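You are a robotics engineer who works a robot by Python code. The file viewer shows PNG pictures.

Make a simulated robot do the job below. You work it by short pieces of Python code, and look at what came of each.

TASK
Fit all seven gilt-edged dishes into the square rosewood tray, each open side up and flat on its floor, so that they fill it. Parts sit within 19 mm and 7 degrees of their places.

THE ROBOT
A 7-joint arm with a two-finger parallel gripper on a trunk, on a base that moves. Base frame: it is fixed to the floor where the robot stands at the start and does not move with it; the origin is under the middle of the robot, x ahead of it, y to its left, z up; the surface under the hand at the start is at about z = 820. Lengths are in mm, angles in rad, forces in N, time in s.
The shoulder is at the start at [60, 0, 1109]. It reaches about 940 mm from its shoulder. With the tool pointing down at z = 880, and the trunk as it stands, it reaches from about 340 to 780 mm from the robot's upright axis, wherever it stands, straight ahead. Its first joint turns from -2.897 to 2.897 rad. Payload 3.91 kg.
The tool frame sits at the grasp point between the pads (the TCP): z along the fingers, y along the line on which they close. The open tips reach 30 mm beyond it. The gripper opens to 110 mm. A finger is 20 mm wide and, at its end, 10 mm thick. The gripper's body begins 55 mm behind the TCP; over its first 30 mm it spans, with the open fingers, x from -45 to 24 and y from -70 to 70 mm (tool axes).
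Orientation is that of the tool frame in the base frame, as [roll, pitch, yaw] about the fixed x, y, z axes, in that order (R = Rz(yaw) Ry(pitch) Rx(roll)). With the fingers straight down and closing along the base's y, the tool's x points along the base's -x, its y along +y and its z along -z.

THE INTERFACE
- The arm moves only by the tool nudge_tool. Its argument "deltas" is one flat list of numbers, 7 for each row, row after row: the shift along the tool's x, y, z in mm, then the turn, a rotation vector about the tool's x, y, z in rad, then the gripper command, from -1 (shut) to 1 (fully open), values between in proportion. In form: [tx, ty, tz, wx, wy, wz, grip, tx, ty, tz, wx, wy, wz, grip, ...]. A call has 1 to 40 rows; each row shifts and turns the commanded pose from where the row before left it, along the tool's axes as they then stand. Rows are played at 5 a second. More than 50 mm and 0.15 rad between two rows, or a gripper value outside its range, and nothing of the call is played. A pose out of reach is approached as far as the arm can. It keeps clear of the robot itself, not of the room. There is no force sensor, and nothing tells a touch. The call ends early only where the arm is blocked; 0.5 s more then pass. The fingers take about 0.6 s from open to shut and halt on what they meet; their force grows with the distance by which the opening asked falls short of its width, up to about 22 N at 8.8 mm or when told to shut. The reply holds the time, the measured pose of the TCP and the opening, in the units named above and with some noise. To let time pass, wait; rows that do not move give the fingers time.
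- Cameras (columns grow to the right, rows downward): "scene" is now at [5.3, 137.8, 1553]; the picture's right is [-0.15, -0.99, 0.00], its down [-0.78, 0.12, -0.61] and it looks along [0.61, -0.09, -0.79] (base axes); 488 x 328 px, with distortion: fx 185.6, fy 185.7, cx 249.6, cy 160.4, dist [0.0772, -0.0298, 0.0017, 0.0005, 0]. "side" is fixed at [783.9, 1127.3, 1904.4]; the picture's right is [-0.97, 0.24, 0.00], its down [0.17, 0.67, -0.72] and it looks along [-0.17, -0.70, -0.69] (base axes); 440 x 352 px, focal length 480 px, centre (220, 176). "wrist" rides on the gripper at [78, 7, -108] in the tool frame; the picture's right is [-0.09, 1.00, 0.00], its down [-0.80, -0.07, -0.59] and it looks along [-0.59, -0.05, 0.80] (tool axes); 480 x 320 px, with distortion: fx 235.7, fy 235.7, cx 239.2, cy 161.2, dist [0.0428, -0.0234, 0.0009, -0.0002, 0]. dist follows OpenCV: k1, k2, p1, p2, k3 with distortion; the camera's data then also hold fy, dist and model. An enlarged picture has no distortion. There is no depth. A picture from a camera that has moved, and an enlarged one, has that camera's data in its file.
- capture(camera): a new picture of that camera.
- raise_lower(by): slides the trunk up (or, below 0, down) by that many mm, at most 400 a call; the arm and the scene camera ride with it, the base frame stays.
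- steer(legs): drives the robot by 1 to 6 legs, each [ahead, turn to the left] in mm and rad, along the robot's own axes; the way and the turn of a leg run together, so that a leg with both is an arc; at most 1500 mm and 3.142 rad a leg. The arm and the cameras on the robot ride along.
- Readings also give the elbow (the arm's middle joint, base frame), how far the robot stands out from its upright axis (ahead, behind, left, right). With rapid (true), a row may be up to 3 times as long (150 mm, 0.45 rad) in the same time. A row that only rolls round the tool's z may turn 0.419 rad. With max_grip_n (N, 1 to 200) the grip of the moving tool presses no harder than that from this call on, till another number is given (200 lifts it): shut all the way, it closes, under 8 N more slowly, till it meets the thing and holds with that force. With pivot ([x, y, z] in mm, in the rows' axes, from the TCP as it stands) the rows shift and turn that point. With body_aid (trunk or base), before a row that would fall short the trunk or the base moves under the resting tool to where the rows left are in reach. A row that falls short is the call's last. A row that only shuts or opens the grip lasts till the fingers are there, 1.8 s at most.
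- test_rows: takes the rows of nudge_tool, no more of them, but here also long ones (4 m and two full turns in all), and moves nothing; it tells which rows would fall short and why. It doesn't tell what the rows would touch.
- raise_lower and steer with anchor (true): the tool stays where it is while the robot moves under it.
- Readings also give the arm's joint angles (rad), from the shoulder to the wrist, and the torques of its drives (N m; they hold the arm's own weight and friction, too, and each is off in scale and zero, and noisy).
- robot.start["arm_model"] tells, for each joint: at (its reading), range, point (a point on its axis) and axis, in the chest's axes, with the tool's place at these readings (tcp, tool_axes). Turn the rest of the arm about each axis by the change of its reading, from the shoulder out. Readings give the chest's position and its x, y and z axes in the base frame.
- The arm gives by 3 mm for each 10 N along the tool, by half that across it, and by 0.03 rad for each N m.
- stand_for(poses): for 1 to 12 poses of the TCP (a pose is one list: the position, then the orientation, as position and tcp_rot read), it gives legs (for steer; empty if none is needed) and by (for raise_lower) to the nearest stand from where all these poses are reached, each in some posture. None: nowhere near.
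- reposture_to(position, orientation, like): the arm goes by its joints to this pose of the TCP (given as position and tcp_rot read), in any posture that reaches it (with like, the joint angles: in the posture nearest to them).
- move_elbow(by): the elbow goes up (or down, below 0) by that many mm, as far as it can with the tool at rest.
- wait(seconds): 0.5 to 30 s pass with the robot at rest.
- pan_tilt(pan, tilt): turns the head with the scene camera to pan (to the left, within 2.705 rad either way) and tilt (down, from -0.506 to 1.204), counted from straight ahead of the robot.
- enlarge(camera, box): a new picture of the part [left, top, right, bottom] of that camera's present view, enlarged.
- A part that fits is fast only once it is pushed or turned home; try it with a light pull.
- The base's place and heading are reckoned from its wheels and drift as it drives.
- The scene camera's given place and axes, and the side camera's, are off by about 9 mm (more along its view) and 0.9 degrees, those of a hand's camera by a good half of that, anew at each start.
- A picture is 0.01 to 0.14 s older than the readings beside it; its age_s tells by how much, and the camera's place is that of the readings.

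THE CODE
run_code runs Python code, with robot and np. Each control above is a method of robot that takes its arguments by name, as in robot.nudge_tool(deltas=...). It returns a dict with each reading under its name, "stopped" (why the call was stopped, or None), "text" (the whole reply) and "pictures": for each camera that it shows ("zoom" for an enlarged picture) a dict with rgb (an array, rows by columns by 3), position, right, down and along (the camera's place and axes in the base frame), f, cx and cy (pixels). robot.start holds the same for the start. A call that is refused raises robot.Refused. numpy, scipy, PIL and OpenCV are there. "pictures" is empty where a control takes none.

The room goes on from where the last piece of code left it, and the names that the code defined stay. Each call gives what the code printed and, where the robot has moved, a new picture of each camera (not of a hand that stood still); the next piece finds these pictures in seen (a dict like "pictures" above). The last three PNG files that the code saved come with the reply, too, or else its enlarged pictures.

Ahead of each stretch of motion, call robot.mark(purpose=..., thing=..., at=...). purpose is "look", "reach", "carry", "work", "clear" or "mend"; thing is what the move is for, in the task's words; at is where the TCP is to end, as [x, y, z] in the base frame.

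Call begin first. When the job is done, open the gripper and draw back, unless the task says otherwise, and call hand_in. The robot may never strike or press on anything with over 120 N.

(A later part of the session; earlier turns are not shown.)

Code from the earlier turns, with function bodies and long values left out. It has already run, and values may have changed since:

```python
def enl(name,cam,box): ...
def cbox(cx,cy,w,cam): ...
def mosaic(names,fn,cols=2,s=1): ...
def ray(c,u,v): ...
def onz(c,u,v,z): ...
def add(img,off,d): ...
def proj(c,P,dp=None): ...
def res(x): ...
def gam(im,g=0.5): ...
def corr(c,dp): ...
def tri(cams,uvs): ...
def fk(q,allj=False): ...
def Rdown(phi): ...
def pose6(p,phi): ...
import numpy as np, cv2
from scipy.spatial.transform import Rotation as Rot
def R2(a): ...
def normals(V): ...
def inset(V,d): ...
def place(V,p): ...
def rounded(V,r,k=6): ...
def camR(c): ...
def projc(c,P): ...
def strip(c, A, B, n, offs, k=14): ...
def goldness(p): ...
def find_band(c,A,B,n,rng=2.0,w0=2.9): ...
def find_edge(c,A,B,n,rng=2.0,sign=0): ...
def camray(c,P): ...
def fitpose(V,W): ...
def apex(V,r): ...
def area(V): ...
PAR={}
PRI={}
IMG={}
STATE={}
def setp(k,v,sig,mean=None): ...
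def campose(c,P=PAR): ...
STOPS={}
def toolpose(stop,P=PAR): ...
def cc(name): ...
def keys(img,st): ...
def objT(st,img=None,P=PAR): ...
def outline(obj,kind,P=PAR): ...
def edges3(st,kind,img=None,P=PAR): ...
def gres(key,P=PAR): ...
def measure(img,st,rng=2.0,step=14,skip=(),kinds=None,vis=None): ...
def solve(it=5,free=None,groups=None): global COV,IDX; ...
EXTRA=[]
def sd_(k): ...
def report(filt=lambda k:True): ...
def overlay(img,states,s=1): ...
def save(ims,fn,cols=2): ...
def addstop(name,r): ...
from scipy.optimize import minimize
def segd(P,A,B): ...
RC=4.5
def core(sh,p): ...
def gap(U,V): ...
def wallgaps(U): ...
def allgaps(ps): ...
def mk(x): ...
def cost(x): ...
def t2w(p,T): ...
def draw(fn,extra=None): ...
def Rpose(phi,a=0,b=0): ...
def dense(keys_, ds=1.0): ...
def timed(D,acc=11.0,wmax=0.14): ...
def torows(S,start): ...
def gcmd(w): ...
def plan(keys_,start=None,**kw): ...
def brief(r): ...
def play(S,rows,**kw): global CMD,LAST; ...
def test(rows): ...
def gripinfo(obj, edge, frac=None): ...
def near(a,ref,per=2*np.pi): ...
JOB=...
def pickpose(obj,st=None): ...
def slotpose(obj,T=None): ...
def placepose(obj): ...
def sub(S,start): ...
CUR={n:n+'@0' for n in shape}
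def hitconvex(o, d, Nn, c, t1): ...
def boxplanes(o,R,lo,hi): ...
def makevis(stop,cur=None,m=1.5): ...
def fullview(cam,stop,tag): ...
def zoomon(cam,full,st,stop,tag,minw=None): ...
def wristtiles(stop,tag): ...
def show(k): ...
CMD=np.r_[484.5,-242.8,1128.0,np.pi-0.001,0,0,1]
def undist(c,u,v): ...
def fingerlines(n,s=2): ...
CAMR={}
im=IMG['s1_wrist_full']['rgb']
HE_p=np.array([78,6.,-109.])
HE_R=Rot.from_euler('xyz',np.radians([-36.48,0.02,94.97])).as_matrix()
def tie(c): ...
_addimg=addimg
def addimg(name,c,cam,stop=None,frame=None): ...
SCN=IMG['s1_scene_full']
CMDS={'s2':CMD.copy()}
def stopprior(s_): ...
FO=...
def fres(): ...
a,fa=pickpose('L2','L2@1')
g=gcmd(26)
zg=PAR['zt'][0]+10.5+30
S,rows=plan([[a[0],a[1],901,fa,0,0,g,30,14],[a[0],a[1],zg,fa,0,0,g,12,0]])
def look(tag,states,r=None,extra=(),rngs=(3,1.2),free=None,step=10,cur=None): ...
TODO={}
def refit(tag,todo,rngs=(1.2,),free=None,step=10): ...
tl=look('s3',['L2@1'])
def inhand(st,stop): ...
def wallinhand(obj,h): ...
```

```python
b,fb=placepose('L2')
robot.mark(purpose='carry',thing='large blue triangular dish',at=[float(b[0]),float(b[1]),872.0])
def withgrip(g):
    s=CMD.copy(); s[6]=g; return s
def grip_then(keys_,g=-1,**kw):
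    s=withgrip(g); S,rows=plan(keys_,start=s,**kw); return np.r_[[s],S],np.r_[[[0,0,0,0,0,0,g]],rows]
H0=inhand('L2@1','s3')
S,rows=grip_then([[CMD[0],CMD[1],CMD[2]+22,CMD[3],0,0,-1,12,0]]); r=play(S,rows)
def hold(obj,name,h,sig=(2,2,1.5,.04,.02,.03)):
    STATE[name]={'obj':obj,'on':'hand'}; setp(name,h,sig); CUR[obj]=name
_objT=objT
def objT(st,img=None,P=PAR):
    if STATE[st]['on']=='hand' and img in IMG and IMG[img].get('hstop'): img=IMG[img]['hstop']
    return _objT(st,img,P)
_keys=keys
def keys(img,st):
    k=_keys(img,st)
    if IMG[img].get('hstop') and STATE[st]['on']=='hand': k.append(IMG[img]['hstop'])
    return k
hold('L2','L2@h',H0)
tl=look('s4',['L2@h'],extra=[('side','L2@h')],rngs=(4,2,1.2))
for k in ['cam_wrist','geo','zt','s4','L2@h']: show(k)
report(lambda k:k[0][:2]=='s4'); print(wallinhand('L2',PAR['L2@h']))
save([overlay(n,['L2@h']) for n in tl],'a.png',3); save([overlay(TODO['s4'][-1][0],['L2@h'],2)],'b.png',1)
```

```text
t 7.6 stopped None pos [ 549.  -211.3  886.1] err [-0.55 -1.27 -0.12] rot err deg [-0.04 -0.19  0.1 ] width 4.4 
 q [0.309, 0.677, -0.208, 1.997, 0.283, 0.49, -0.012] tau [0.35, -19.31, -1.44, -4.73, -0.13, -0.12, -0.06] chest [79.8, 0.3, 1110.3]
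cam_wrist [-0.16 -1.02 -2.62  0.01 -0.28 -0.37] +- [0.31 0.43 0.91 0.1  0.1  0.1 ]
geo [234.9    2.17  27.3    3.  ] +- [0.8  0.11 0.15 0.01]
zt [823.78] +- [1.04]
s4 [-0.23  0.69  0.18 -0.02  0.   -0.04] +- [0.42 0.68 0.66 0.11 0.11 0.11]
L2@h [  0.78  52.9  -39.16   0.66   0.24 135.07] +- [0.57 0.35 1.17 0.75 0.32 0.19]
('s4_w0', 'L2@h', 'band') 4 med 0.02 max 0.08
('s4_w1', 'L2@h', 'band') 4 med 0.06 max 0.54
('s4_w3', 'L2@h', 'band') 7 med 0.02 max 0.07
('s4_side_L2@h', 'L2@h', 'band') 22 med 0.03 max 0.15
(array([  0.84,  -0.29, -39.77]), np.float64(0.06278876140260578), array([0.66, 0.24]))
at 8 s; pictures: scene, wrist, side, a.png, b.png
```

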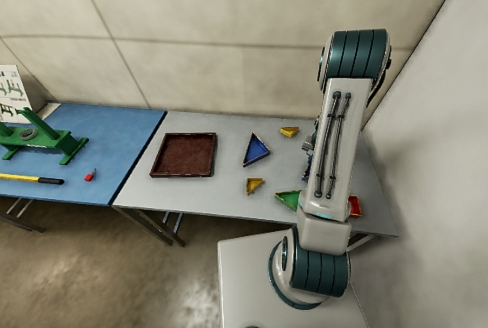

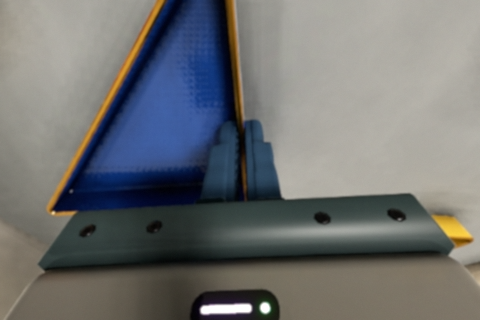

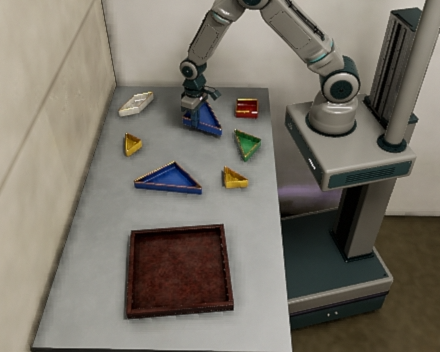

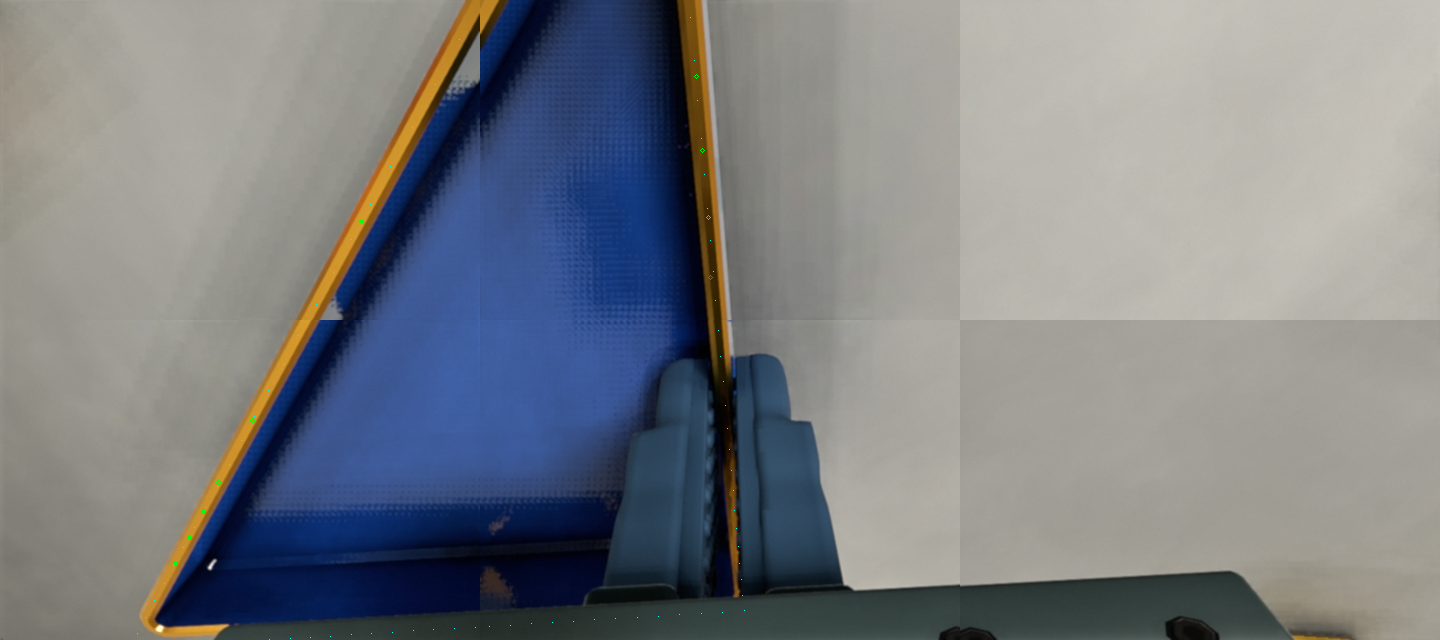

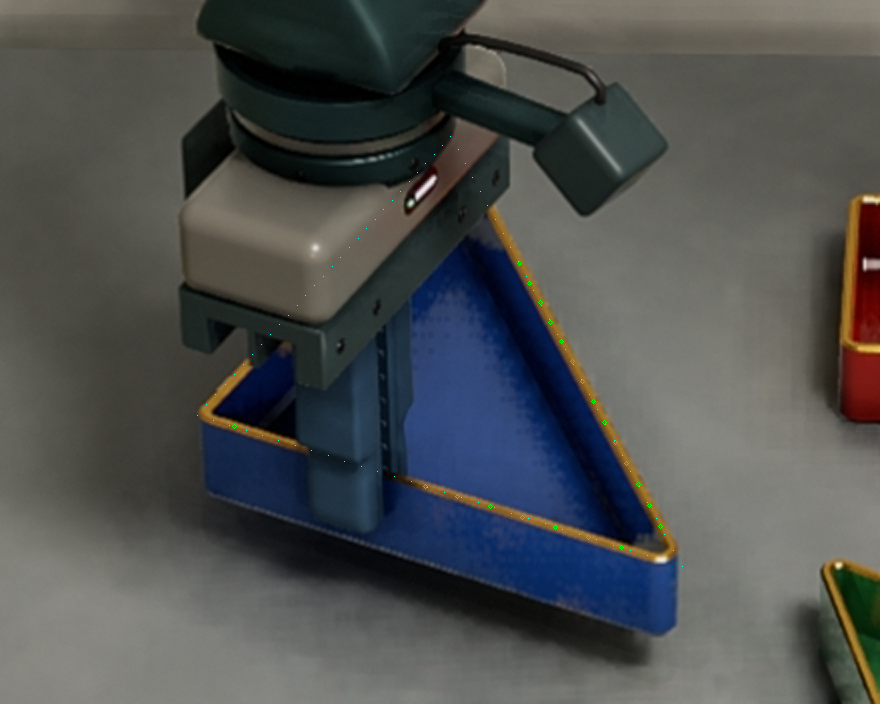

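```python
src=open('lib4.py').read().replace('([-47,-72,-86],[26,72,-53])','([-47,-71,-86],[24.5,71,-54.8])'); src=src[src.index('def hitconvex'):]; exec(src)
src=open('lib2.py').read(); src=src[src.index('def measure'):src.index('def solve')].replace('ma=14 if ea@e<-.3 else 7; mb=14 if eb@e<-.3 else 7','ma=11 if ea@e<-.3 else 5; mb=11 if eb@e<-.3 else 5'); exec(src)
refit('s3',TODO['s3'][:0],()) 
CUR['L2']='L2@1'; refit('s3',TODO['s3'],step=5); CUR['L2']='L2@h'; refit('s4',TODO['s4'],step=5)
show('L2@h'); print(wallinhand('L2',PAR['L2@h']),wallinhand('L2',inhand('L2@1','s3')))
def tcpfor(q,zb,h,phiref):
    # tool upright; q: dish pose, zb: height of its underside, h: its pose in the hand
    phi=near(q[2]-h[5],phiref); xy=q[:2]-R2(phi)@h[:2]; return np.r_[xy,zb-h[2],phi]
zt=PAR['zt'][0]
t=tcpfor(slotpose('L2'),zt+28.5+13,PAR['L2@h'],fb); print(t)
u=(t[:2]-CMD[:2]); u/=np.linalg.norm(u)
S,rows=plan([[CMD[0],CMD[1],938,CMD[3],0,0,-1,25,35],[t[0],t[1],938,t[3],0,0,-1,40,28],[t[0],t[1],t[2],t[3],0,0,-1,16,0]])
print(len(rows),test(rows)); print(S)
```

```text
L2@h [  0.87  52.76 -39.25   0.33   0.22 135.04] +- [0.55 0.3  1.13 0.59 0.24 0.17]
(array([  0.9 ,  -0.42, -39.55]), np.float64(0.026517021940323085), array([0.33, 0.22])) (array([  1.05,   0.67, -39.7 ]), np.float64(0.014824211945793026), array([-0.15, -0.23]))
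[750.13 320.55 904.69   5.35]
27 every row is in reach
[[ 549.55 -210.03  891.5     2.43    0.      0.     -1.  ]
 [ 549.6  -209.89  907.32    2.43    0.      0.     -1.  ]
 [ 552.93 -201.1   930.01    2.48    0.      0.     -1.  ]
 [ 562.08 -176.89  938.      2.62    0.      0.     -1.  ]
 [ 571.51 -151.93  938.      2.75    0.      0.     -1.  ]
 [ 580.95 -126.96  938.      2.89    0.      0.     -1.  ]
 [ 590.39 -102.    938.      3.03    0.      0.     -1.  ]
 [ 599.83  -77.03  938.      3.16    0.      0.     -1.  ]
 [ 609.27  -52.07  938.      3.3     0.      0.     -1.  ]
 [ 618.7   -27.1   938.      3.44    0.      0.     -1.  ]
 [ 628.14   -2.14  938.      3.57    0.      0.     -1.  ]
 [ 637.58   22.83  938.      3.71    0.      0.     -1.  ]
 [ 647.02   47.8   938.      3.85    0.      0.     -1.  ]
 [ 656.46   72.76  938.      3.99    0.      0.     -1.  ]
 [ 665.89   97.73  938.      4.12    0.      0.     -1.  ]
 [ 675.33  122.69  938.      4.26    0.      0.     -1.  ]
 [ 684.77  147.66  938.      4.4     0.      0.     -1.  ]
 [ 694.21  172.62  938.      4.53    0.      0.     -1.  ]
 [ 703.65  197.59  938.      4.67    0.      0.     -1.  ]
 [ 713.08  222.55  938.      4.81    0.      0.     -1.  ]
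 [ 722.52  247.52  938.      4.95    0.      0.     -1.  ]
 [ 731.88  272.26  938.      5.08    0.      0.     -1.  ]
 [ 739.88  293.44  938.      5.2     0.      0.     -1.  ]
 [ 746.27  310.34  934.05    5.29    0.      0.     -1.  ]
 [ 749.79  319.66  919.39    5.34    0.      0.     -1.  ]
 [ 750.13  320.55  908.4     5.35    0.      0.     -1.  ]
 [ 750.13  320.55  904.69    5.35    0.      0.     -1.  ]]
at 8 s; pictures: scene, wrist, side
```

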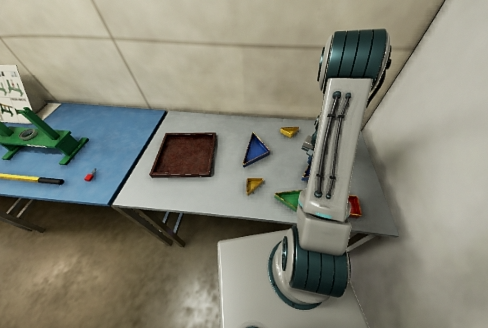

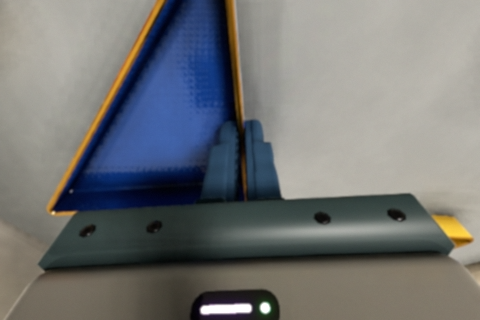

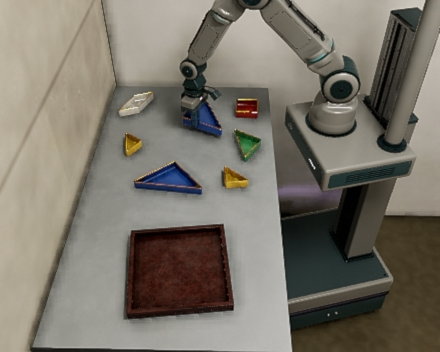

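```python
robot.mark(purpose='carry',thing='large blue triangular dish',at=[float(t[0]),float(t[1]),872.0])
r=play(S,rows)
```

```text
t 13.4 stopped None pos [747.8 320.3 905. ] err [-2.33 -0.25  0.31] rot err deg [-0.17  0.13  0.12] width 4.4 
 q [-0.3, 1.164, 0.44, 0.925, -0.447, 1.134, -1.524] tau [-0.17, -27.41, 2.64, -7.81, -0.02, -0.42, 0.0] chest [80.0, 0.6, 1110.3]
at 13 s; pictures: scene, wrist, side
```

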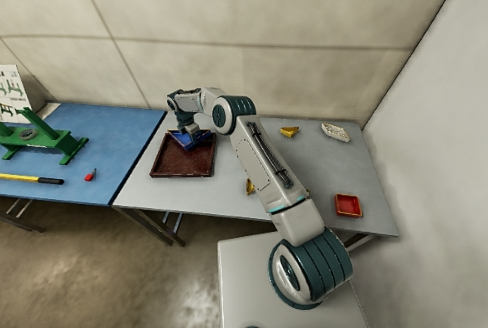

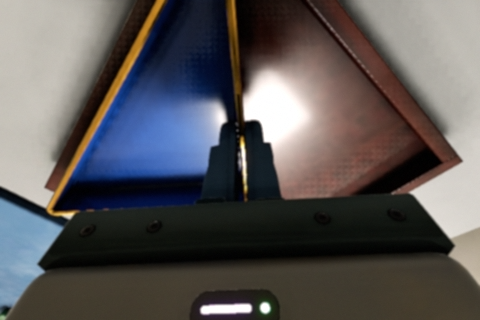

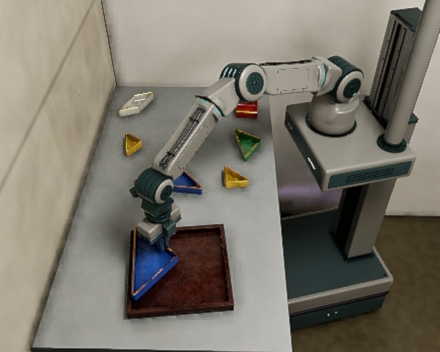

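```python
tl=look('s5',['L2@h','T@0'],extra=[('side','L2@h'),('scene','L2@h'),('side','T@0'),('scene','T@0')],rngs=(4,2,1.2),step=6)
for k in ['cam_wrist','cam_side','cam_scene','geo','tray','zt','s5','L2@h','T@0']: show(k)
report(lambda k:k[0][:2]=='s5'); print(wallinhand('L2',PAR['L2@h']))
save([overlay(n,['L2@h','T@0']) for n in tl],'a.png',3); save([overlay(n,[st],1.5) for n,st in TODO['s5'][-4:]],'b.png',2)
```

```text
cam_wrist [-0.33 -1.23 -3.75 -0.14 -0.21 -0.25] +- [0.25 0.4  0.74 0.09 0.08 0.08]
cam_side [-6.48  4.97  2.7   0.03 -0.02  0.18] +- [1.74 0.91 1.98 0.02 0.06 0.06]
cam_scene [ 2.15  3.97 -1.24 -0.37 -0.44  0.59] +- [0.97 0.76 1.11 0.03 0.06 0.06]
geo [236.51   2.24  27.41   3.  ] +- [0.65 0.11 0.13 0.01]
tray [241.7   11.23  28.57   7.  ] +- [0.33 0.06 0.17 1.  ]
zt [823.31] +- [0.87]
s5 [ 0.23 -0.71 -0.6  -0.17  0.18 -0.03] +- [0.62 0.62 0.42 0.1  0.08 0.06]
L2@h [  1.58  53.19 -41.64   0.03  -0.37 134.88] +- [0.44 0.19 0.8  0.16 0.14 0.1 ]
T@0 [715.52 365.7  171.36] +- [0.66 0.69 0.08]
('s5_w0', 'L2@h', 'band') 8 med 0.06 max 0.11
('s5_w0', 'T@0', 'out') 7 med 0.05 max 0.05
('s5_w1', 'L2@h', 'band') 7 med 0.34 max 1.08
('s5_w2', 'T@0', 'in') 8 med 0.42 max 0.47
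('s5_w2', 'T@0', 'out') 9 med 0.07 max 0.11
('s5_w3', 'L2@h', 'band') 15 med 0.17 max 0.43
('s5_w3', 'T@0', 'out') 9 med 0.00 max 0.25
('s5_w5', 'T@0', 'in') 7 med 0.38 max 0.43
('s5_w5', 'T@0', 'out') 6 med 0.08 max 0.13
('s5_side_L2@h', 'L2@h', 'band') 54 med 0.10 max 0.85
('s5_scene_L2@h', 'L2@h', 'band') 41 med 0.25 max 0.96
('s5_side_T@0', 'T@0', 'in') 51 med 0.18 max 0.78
('s5_side_T@0', 'T@0', 'out') 57 med 0.05 max 0.24
('s5_scene_T@0', 'T@0', 'in') 59 med 0.22 max 1.03
('s5_scene_T@0', 'T@0', 'out') 24 med 0.06 max 0.11
(array([  1.46,  -0.31, -41.67]), np.float64(-0.13287118143600968), array([ 0.03, -0.37]))
at 13 s; pictures: a.png, b.png
```

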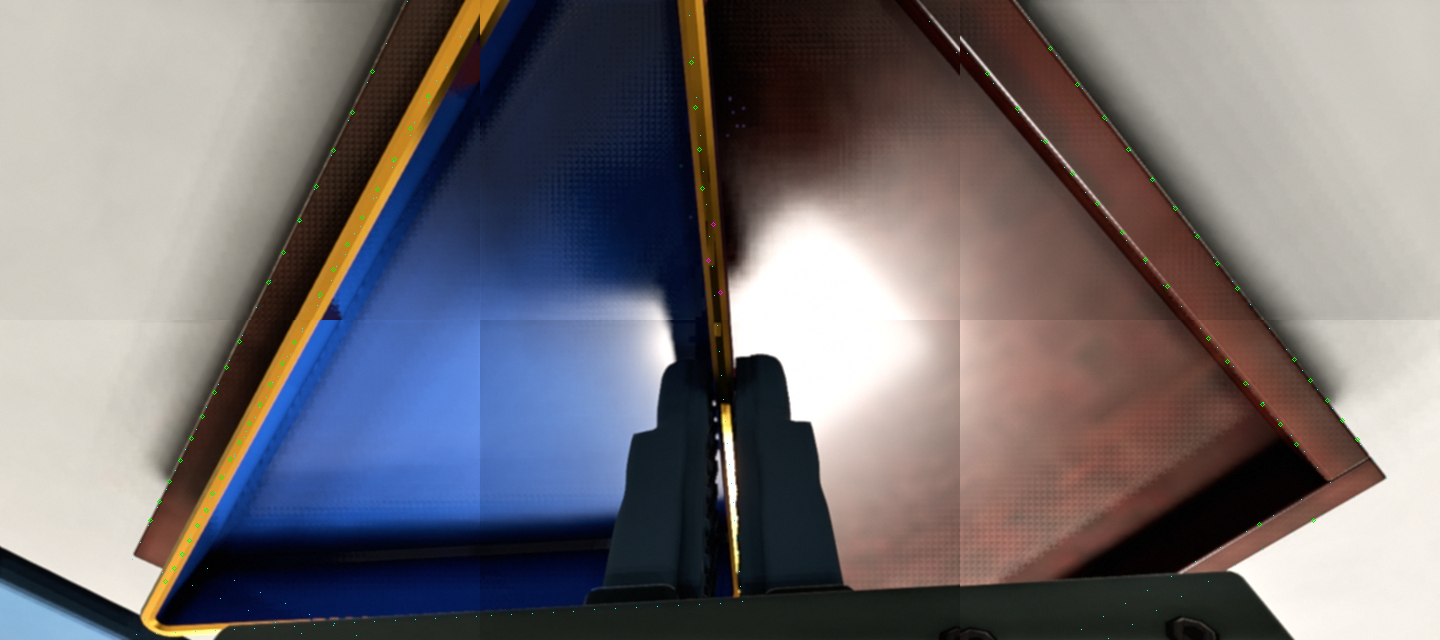

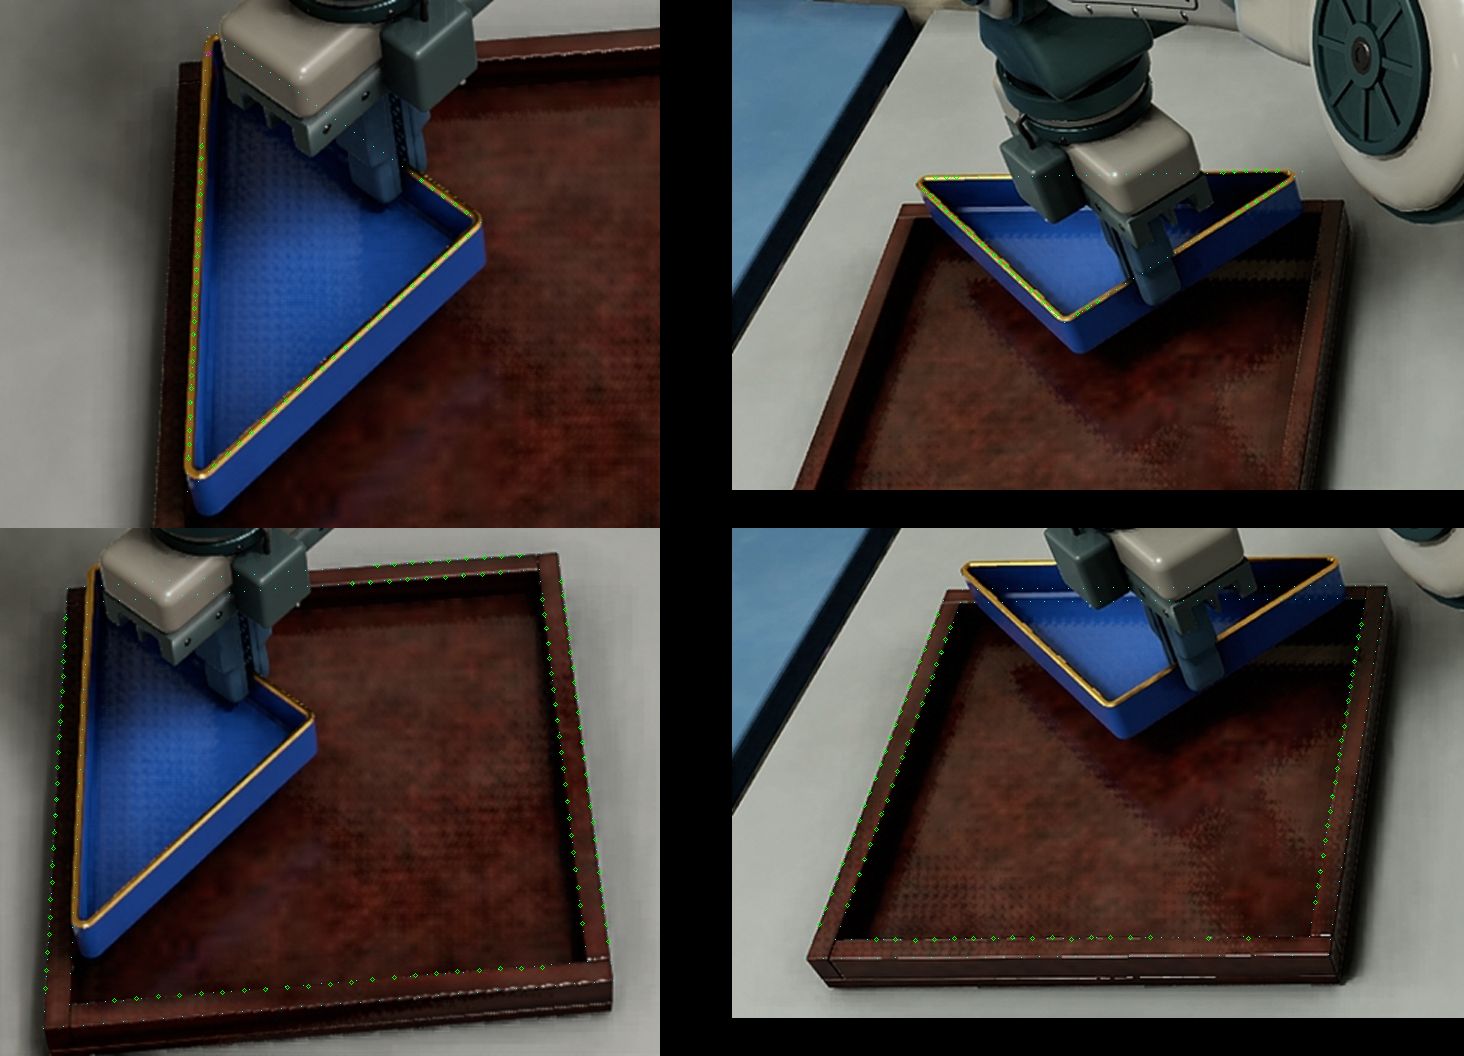

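```python
c=cc('s5_w5'); A,B,n=edges3('T@0','in'); uv=projc(c,A); k=np.argmin(np.linalg.norm(uv-[370,160],axis=1))
for fl in (5,6,7,8,9,10): print(fl,projc(c,np.r_[A[k][:2],PAR['zt'][0]+fl])[0])
save([cv2.resize(gam(IMG['s5_w5']['rgb'])[80:200,290:450],None,fx=6,fy=6,interpolation=cv2.INTER_CUBIC)],'a.png',1)
for n in ('s5_w0','s5_w3','s3_w1','s2_w0'):
    st='L2@h' if n[:2]=='s5' else 'L2@1'; c=cc(n); A,B,nn=edges3(st,'band',n); ws=[]
    for i in range(3):
        for f in np.arange(.1,.9,.05):
            r_=find_band(c,A[i]+f*(B[i]-A[i]),A[i]+(f+.03)*(B[i]-A[i]),nn[i],1.,3.1)
            if r_: ws.append((i,round(r_[1][2],2)))
    print(n,ws)
print('at pick',wallinhand('L2',inhand('L2@1','s3')))
def intray(st,stop=None):
    o,R=objT(st,stop); T=PAR[CUR['T']]; return np.r_[R2(-T[2])@(o[:2]-T[:2]),np.arctan2(R[1,0],R[0,0])-T[2]],o[2]-PAR['zt'][0],np.degrees(R[:2,2])
def relsd(st,stop):
    f=lambda:np.r_[intray(st,stop)[0],intray(st,stop)[1]]; f0=f(); ks=[k for k in (st,stop,CUR['T'],'zt') if k in IDX]; J=[];ii=[]
    for k in ks:
        for j in range(len(PAR[k])):
            PAR[k][j]+=1e-5; J.append((f()-f0)/1e-5); PAR[k][j]-=1e-5; ii.append(IDX[k].start+j)
    J=np.array(J).T; return np.sqrt(np.diag(J@COV[np.ix_(ii,ii)]@J.T))*[1,1,57.3,1]
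def wallgaps(U): 
    h=(PAR['tray'][0]-0.8)/2-RC; return np.array([h-U[:,0].max(),h-U[:,1].max(),h+U[:,0].min(),h+U[:,1].min()])
o=minimize(cost,np.zeros(14)); LAY=mk(o.x); print({k:round(float(g),1) for k,g in allgaps(LAY).items() if g<4})
p,zb,tilt=intray('L2@h','s5'); print('now',p[:2],np.degrees(near(p[2],LAY['Lb'][2])),zb,tilt,'+-',relsd('L2@h','s5'),'goal',LAY['Lb'][:2],np.degrees(LAY['Lb'][2]))
```

```text
5 [319.58 117.86]
6 [321.56 119.59]
7 [323.56 121.33]
8 [325.57 123.08]
9 [327.59 124.84]
10 [329.63 126.62]
s5_w0 [(0, 3.55), (0, 3.55), (0, 3.55), (0, 3.55)]
s5_w3 [(0, 3.55), (0, 3.55), (0, 3.55), (0, 3.55), (0, 3.55), (0, 2.9), (0, 2.95), (0, 3.55)]
s3_w1 [(2, 3.55), (2, 3.55), (2, 3.55), (2, 3.55), (2, 3.55), (2, 3.55)]
s2_w0 [(0, 3.35), (0, 3.35), (0, 3.4), (0, 3.4), (0, 3.4), (0, 3.3), (2, 3.25), (2, 2.9), (2, 3.05), (2, 3.1), (2, 3.1), (2, 3.1), (2, 3.1), (2, 3.1)]
at pick (array([  1.15,   0.69, -40.27]), np.float64(-0.04703131024686297), array([-0.14, -0.24]))
{('La', 'Lb'): 2.4, ('La', 'Q'): 2.9, ('La', 'Sa'): 2.7, ('Lb', 'P'): 2.9, ('Lb', 'Sb'): 2.7, ('M', 'P'): 2.9, ('M', 'Q'): 2.9, ('P', 'Sb'): 2.5, ('Sb', 'Q'): 2.7, ('Q', 'Sa'): 2.7, ('La', 'wall3'): 1.5, ('Lb', 'wall2'): 1.5, ('M', 'wall0'): 2.0, ('M', 'wall1'): 2.0, ('P', 'wall1'): 1.8, ('Sa', 'wall0'): 1.8}
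now [-77.55   4.4 ] -90.02080126937331 39.0426660776501 [0.06 0.62] +- [0.13 0.14 0.05 0.2 ] goal [-80.28  -0.81] -90.00000000000001
at 13 s; pictures: a.png
```

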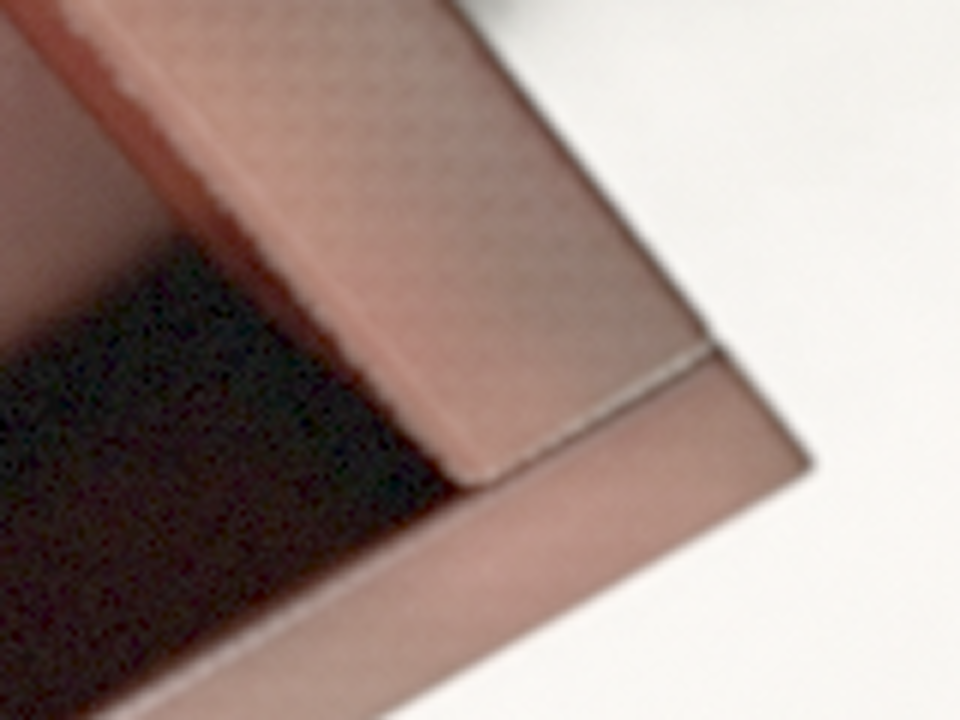

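```python
ims=[]
for j,b in enumerate(([200,0,260,40],[40,170,130,230],[115,20,175,60],[215,60,275,100])):
    z=robot.enlarge(camera='wrist',box=b)['pictures']['zoom']; addimg('tmp%d'%j,z,'wrist','s5'); ims.append(gam(overlay('tmp%d'%j,['L2@h']),.7))
save(ims,'a.png')
import matplotlib; matplotlib.use('Agg'); import matplotlib.pyplot as plt
fig,ax=plt.subplots(3,1,figsize=(9,9))
for a_,(n,i,f) in zip(ax,(('tmp0',2,.7),('tmp2',0,.37),('s3_w1',2,.7))):
    st='L2@h' if n[0]=='t' else 'L2@1'; c=cc(n); A,B,nn=edges3(st,'band',n); offs=np.arange(-5,5,.05)
    for f in np.arange(0.1,.95,.02):
        p_=strip(c,A[i]+f*(B[i]-A[i]),A[i]+(f+.02)*(B[i]-A[i]),nn[i],offs)
        if p_ is not None: last=p_
    for j,cl in enumerate('rgb'): a_.plot(offs,last[:,j],cl)
    a_.grid(); a_.set_xticks(np.arange(-5,5.1,.5))
fig.savefig('b.png',dpi=90)
```

```text
Traceback (most recent call last):
  File "code28", line 6, in <module>
    import matplotlib; matplotlib.use('Agg'); import matplotlib.pyplot as plt
    ^^^^^^^^^^^^^^^^^
ModuleNotFoundError: No module named 'matplotlib'
at 13 s; pictures: a.png
```

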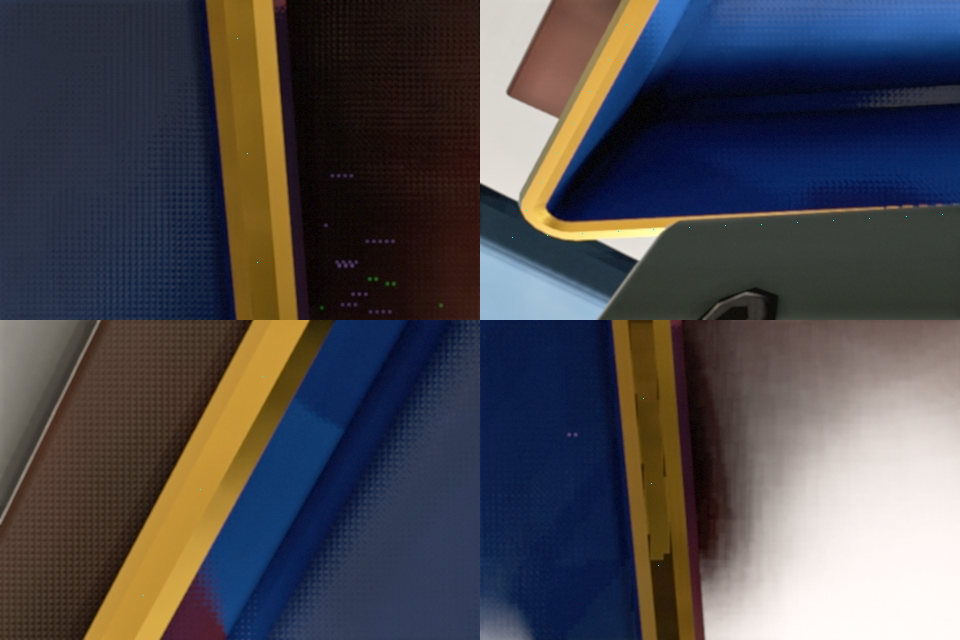

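```python
for j in range(4): IMG.pop('tmp%d'%j)
PAR['geo'][3]=3.6; PRI['geo'][0][3]=3.6
find_band.__defaults__=(2.0,3.45)
CUR['L2']='L2@1'; refit('s2',[(n,st) for n in ['s2_w%d'%j for j in range(6)] for st in ('L2@1','L1@0')],step=7); refit('s3',TODO['s3'],step=5); CUR['L2']='L2@h'; refit('s4',TODO['s4'],step=5); refit('s5',TODO['s5'],step=6)
for k in ['cam_wrist','geo','tray','zt','s5','L2@h','T@0']: show(k)
o=minimize(cost,np.zeros(14)); LAY=mk(o.x); print({k:round(float(g),1) for k,g in allgaps(LAY).items() if g<4})
def where(st,stop,goal):
    p,zb,tilt=intray(st,stop); per={'P':np.pi,'Q':np.pi/2}.get(STATE[st]['obj'],2*np.pi); p[2]=near(p[2],goal[2],per)
    print(st,'off goal',p[:2]-goal[:2],'deg %.2f'%np.degrees(p[2]-goal[2]),'underside %.1f'%zb,'tilt',tilt,'+-',relsd(st,stop)); return p,zb
def goto_dish(st,stop,goal,zb):
    # the commanded pose that takes the held dish from where it is seen to goal (tray frame)
    p,z0=where(st,stop,goal); T=PAR[CUR['T']]; dth=goal[2]-p[2]; o,_=toolpose(stop)
    c0=t2w(p,T)[:2]; c1=t2w(goal,T)[:2]; o1=c1+R2(dth)@(o[:2]-c0)
    return np.r_[CMD[:2]+o1-o[:2],CMD[2]+zb-z0,CMD[3]+dth]
t=goto_dish('L2@h','s5',LAY['Lb']+[1.3,0,0],7+2.5); print(t,CMD)
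S,rows=plan([[t[0],t[1],CMD[2]-4,t[3],0,0,-1,8,3],[t[0],t[1],t[2],t[3],0,0,-1,6,0]],acc=5); print(S)
r=play(S,rows)
tl=look('s6',['L2@h','T@0'],extra=[('side','L2@h'),('scene','L2@h'),('side','T@0'),('scene','T@0')],rngs=(3,1.2),step=6)
where('L2@h','s6',LAY['Lb']); show('T@0'); show('s6')
save([overlay(n,['L2@h','T@0']) for n in tl],'a.png',3); save([overlay(n,[st],1.5) for n,st in TODO['s6'][-4:-2]],'b.png',2)
```

```text
cam_wrist [-0.28 -1.16 -3.6  -0.11 -0.23 -0.25] +- [0.25 0.4  0.74 0.09 0.08 0.08]
geo [236.64   2.26  27.16   3.6 ] +- [0.65 0.11 0.13 0.01]
tray [241.71  11.23  28.37   7.  ] +- [0.33 0.06 0.17 1.  ]
zt [823.37] +- [0.87]
s5 [ 0.23 -0.68 -0.47 -0.15  0.16 -0.02] +- [0.62 0.62 0.41 0.1  0.08 0.06]
L2@h [  1.63  52.89 -41.54  -0.28  -0.33 134.8 ] +- [0.43 0.19 0.8  0.17 0.13 0.1 ]
T@0 [715.58 365.79 171.35] +- [0.66 0.69 0.08]
{('La', 'Lb'): 1.9, ('La', 'Q'): 2.5, ('La', 'Sa'): 2.3, ('Lb', 'P'): 2.5, ('Lb', 'Sb'): 2.3, ('M', 'P'): 2.5, ('M', 'Q'): 2.5, ('P', 'Sb'): 2.0, ('Sb', 'Q'): 2.3, ('Q', 'Sa'): 2.3, ('La', 'wall3'): 1.0, ('Lb', 'wall2'): 1.0, ('M', 'wall0'): 1.6, ('M', 'wall1'): 1.6, ('P', 'wall1'): 1.3, ('Sa', 'wall0'): 1.4}
L2@h off goal [1.81 5.53] deg -0.09 underside 39.2 tilt [0.32 0.75] +- [0.13 0.14 0.05 0.2 ]
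[752.8  325.68 874.96   5.35] [750.13 320.55 904.69   5.35   0.     0.    -1.  ]
[[751.01 322.25 903.37   5.35   0.     0.    -1.  ]
 [752.76 325.62 898.62   5.35   0.     0.    -1.  ]
 [752.8  325.68 892.83   5.35   0.     0.    -1.  ]
 [752.8  325.68 887.08   5.35   0.     0.    -1.  ]
 [752.8  325.68 881.32   5.35   0.     0.    -1.  ]
 [752.8  325.68 876.61   5.35   0.     0.    -1.  ]
 [752.8  325.68 874.96   5.35   0.     0.    -1.  ]]
t 15.0 stopped None pos [750.8 323.8 873.7] err [-2.   -1.88 -1.26] rot err deg [ 0.05 -0.07  0.15] width 4.4 
 q [-0.316, 1.223, 0.429, 0.885, -0.452, 1.108, -1.524] tau [0.17, -26.85, 2.71, -7.86, -0.09, -0.4, -0.06] chest [79.8, 0.6, 1110.3]
L2@h off goal [ 1.47 -0.29] deg -0.09 underside 10.4 tilt [0.01 0.53] +- [0.12 0.12 0.05 0.19]
T@0 [715.97 365.79 171.32] +- [0.52 0.55 0.08]
s6 [-0.05  0.95  1.25 -0.06  0.07 -0.09] +- [0.47 0.47 0.38 0.09 0.09 0.06]
at 15 s; pictures: scene, wrist, side, a.png, b.png
```

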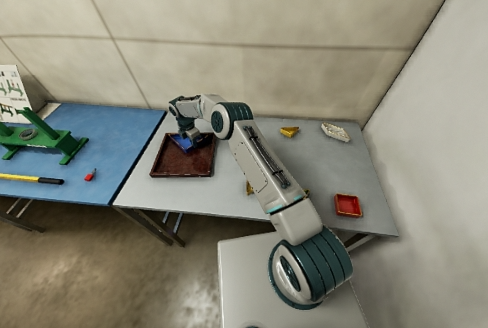

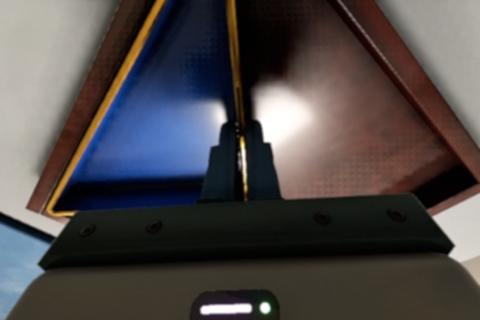

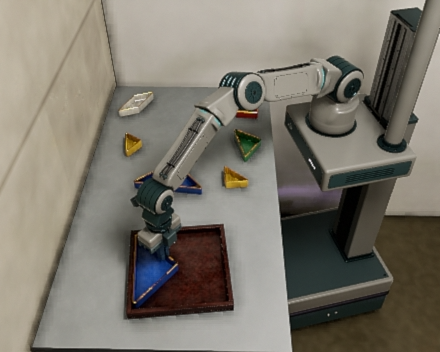

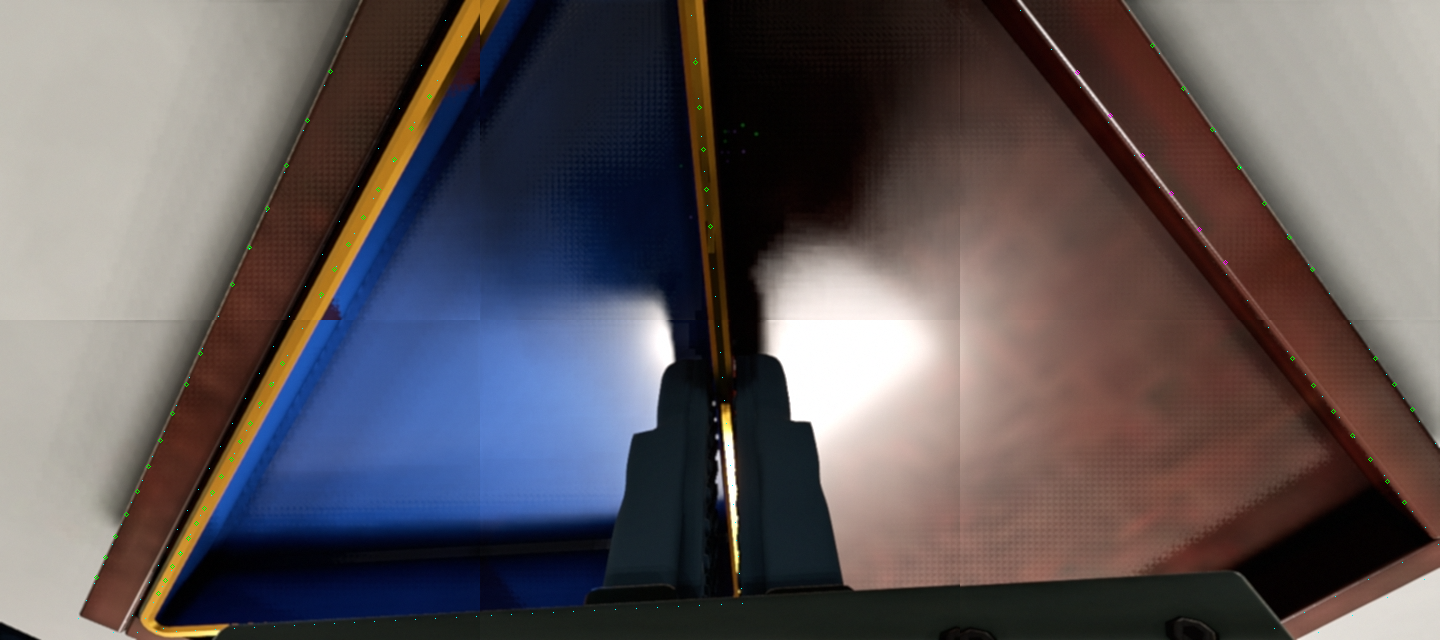

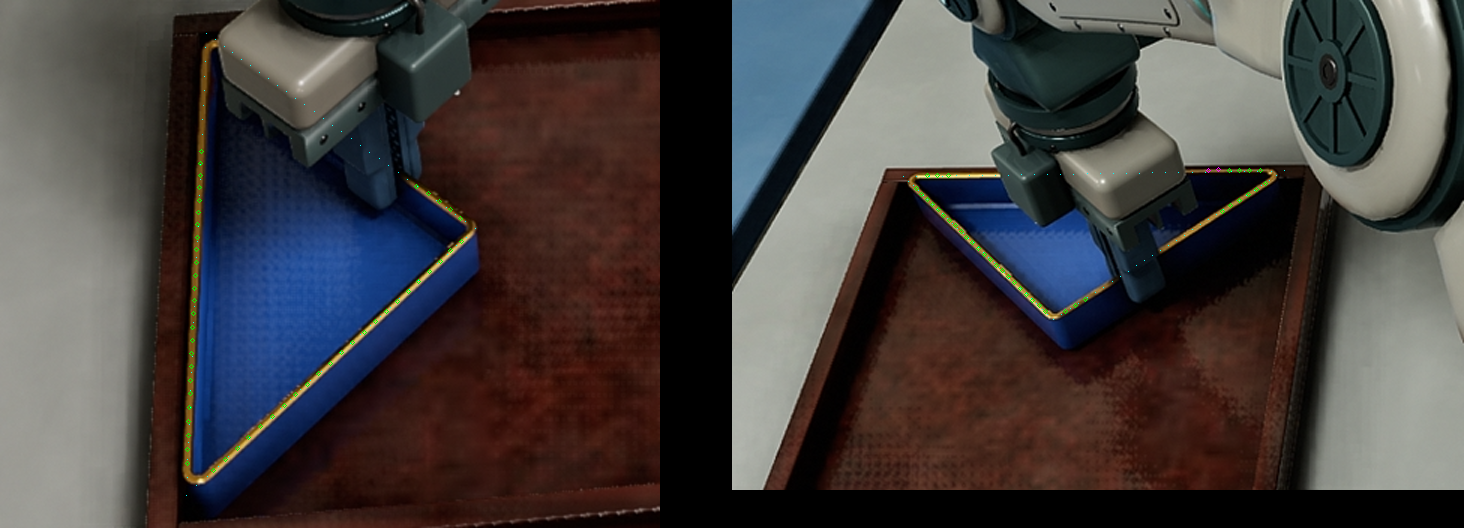

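```python
def setdown(t,wopen=18):
    S,rows=plan([[t[0],t[1],t[2]+1.2,t[3],0,0,-1,3,1],[t[0],t[1],t[2],t[3],0,0,-1,2,0]],acc=3)
    play(S,rows)
    robot.mark(purpose='clear',thing=THING,at=[float(t[0]),float(t[1]),float(t[2]+55)])
    s=withgrip(gcmd(wopen)); return play(np.array([s]),np.array([[0,0,0,0,0,0,s[6]]]))
THING='large blue triangular dish'
t=goto_dish('L2@h','s6',LAY['Lb']+[-0.2,0,0],6.5); print(t)
r=setdown(t)
def placed(obj,name,slot):
    STATE[name]={'obj':obj,'on':'tray'}; setp(name,slotpose(obj,PAR[CUR['T']]),[10,10,.1]); CUR[obj]=name
placed('L2','L2@t','Lb'); PRI['tray'][1][3]=2.
tl=look('s7',['L2@t','T@0'],extra=[('side','L2@t'),('scene','L2@t'),('side','T@0'),('scene','T@0')],rngs=(3,1.2),step=6)
where('L2@t','s7',LAY['Lb']); show('T@0'); show('s7'); show('tray'); report(lambda k:k[0][:2]=='s7')
save([overlay(n,['L2@t','T@0']) for n in tl],'a.png',3); save([overlay(n,[st],1.5) for n,st in TODO['s7'][-4:-2]],'b.png',2)
```

```text
L2@h off goal [ 1.67 -0.29] deg -0.09 underside 10.4 tilt [0.01 0.53] +- [0.12 0.12 0.05 0.19]
[754.45 325.07 871.07   5.35]
t 15.7 stopped None pos [751.4 325.4 873.5] err [-3.05  0.33  2.43] rot err deg [ 0.18 -0.05  0.06] width 4.4 
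 q [-0.316, 1.23, 0.431, 0.876, -0.452, 1.11, -1.529] tau [0.72, -23.63, 1.02, -6.51, -0.52, -0.35, 0.11] chest [79.9, 0.7, 1108.8]
t 16.4 stopped None pos [753.2 325.  870.3] err [-1.25 -0.07 -0.77] rot err deg [ 0.18 -0.05  0.06] width 18.1 
 q [-0.318, 1.237, 0.429, 0.869, -0.452, 1.11, -1.531] tau [0.12, -26.14, 2.55, -6.82, -0.04, -0.32, 0.01] chest [80.2, 0.7, 1108.7]
L2@t off goal [ 0.49 -1.13] deg 0.05 underside 9.8 tilt [0. 0.] +- [0.11 0.09 0.04 0.  ]
T@0 [715.99 365.97 171.32] +- [0.46 0.48 0.07]
s7 [-0.08 -0.31  0.43 -0.    0.04 -0.  ] +- [0.4  0.4  0.51 0.11 0.1  0.06]
tray [241.79  11.17  28.34   9.82] +- [0.26 0.05 0.16 0.19]
('s7_w0', 'L2@t', 'band') 7 med 0.01 max 0.04
('s7_w0', 'T@0', 'out') 5 med 0.05 max 0.10
('s7_w1', 'L2@t', 'band') 6 med 0.10 max 0.11
('s7_w2', 'T@0', 'in') 7 med 0.86 max 0.95
('s7_w2', 'T@0', 'out') 7 med 0.16 max 0.21
('s7_w3', 'L2@t', 'band') 16 med 0.03 max 0.22
('s7_w3', 'T@0', 'out') 10 med 0.04 max 0.11
('s7_w4', 'L2@t', 'band') 10 med 0.35 max 0.85
('s7_w5', 'T@0', 'in') 7 med 0.10 max 0.15
('s7_w5', 'T@0', 'out') 3 med 0.12 max 0.13
('s7_side_L2@t', 'L2@t', 'band') 53 med 0.14 max 0.55
('s7_scene_L2@t', 'L2@t', 'band') 41 med 0.21 max 1.18
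('s7_side_T@0', 'T@0', 'in') 48 med 0.17 max 0.81
('s7_side_T@0', 'T@0', 'out') 55 med 0.05 max 0.25
('s7_scene_T@0', 'T@0', 'in') 63 med 0.15 max 1.11
('s7_scene_T@0', 'T@0', 'out') 28 med 0.02 max 0.42
at 16 s; pictures: scene, wrist, side, a.png, b.png
```

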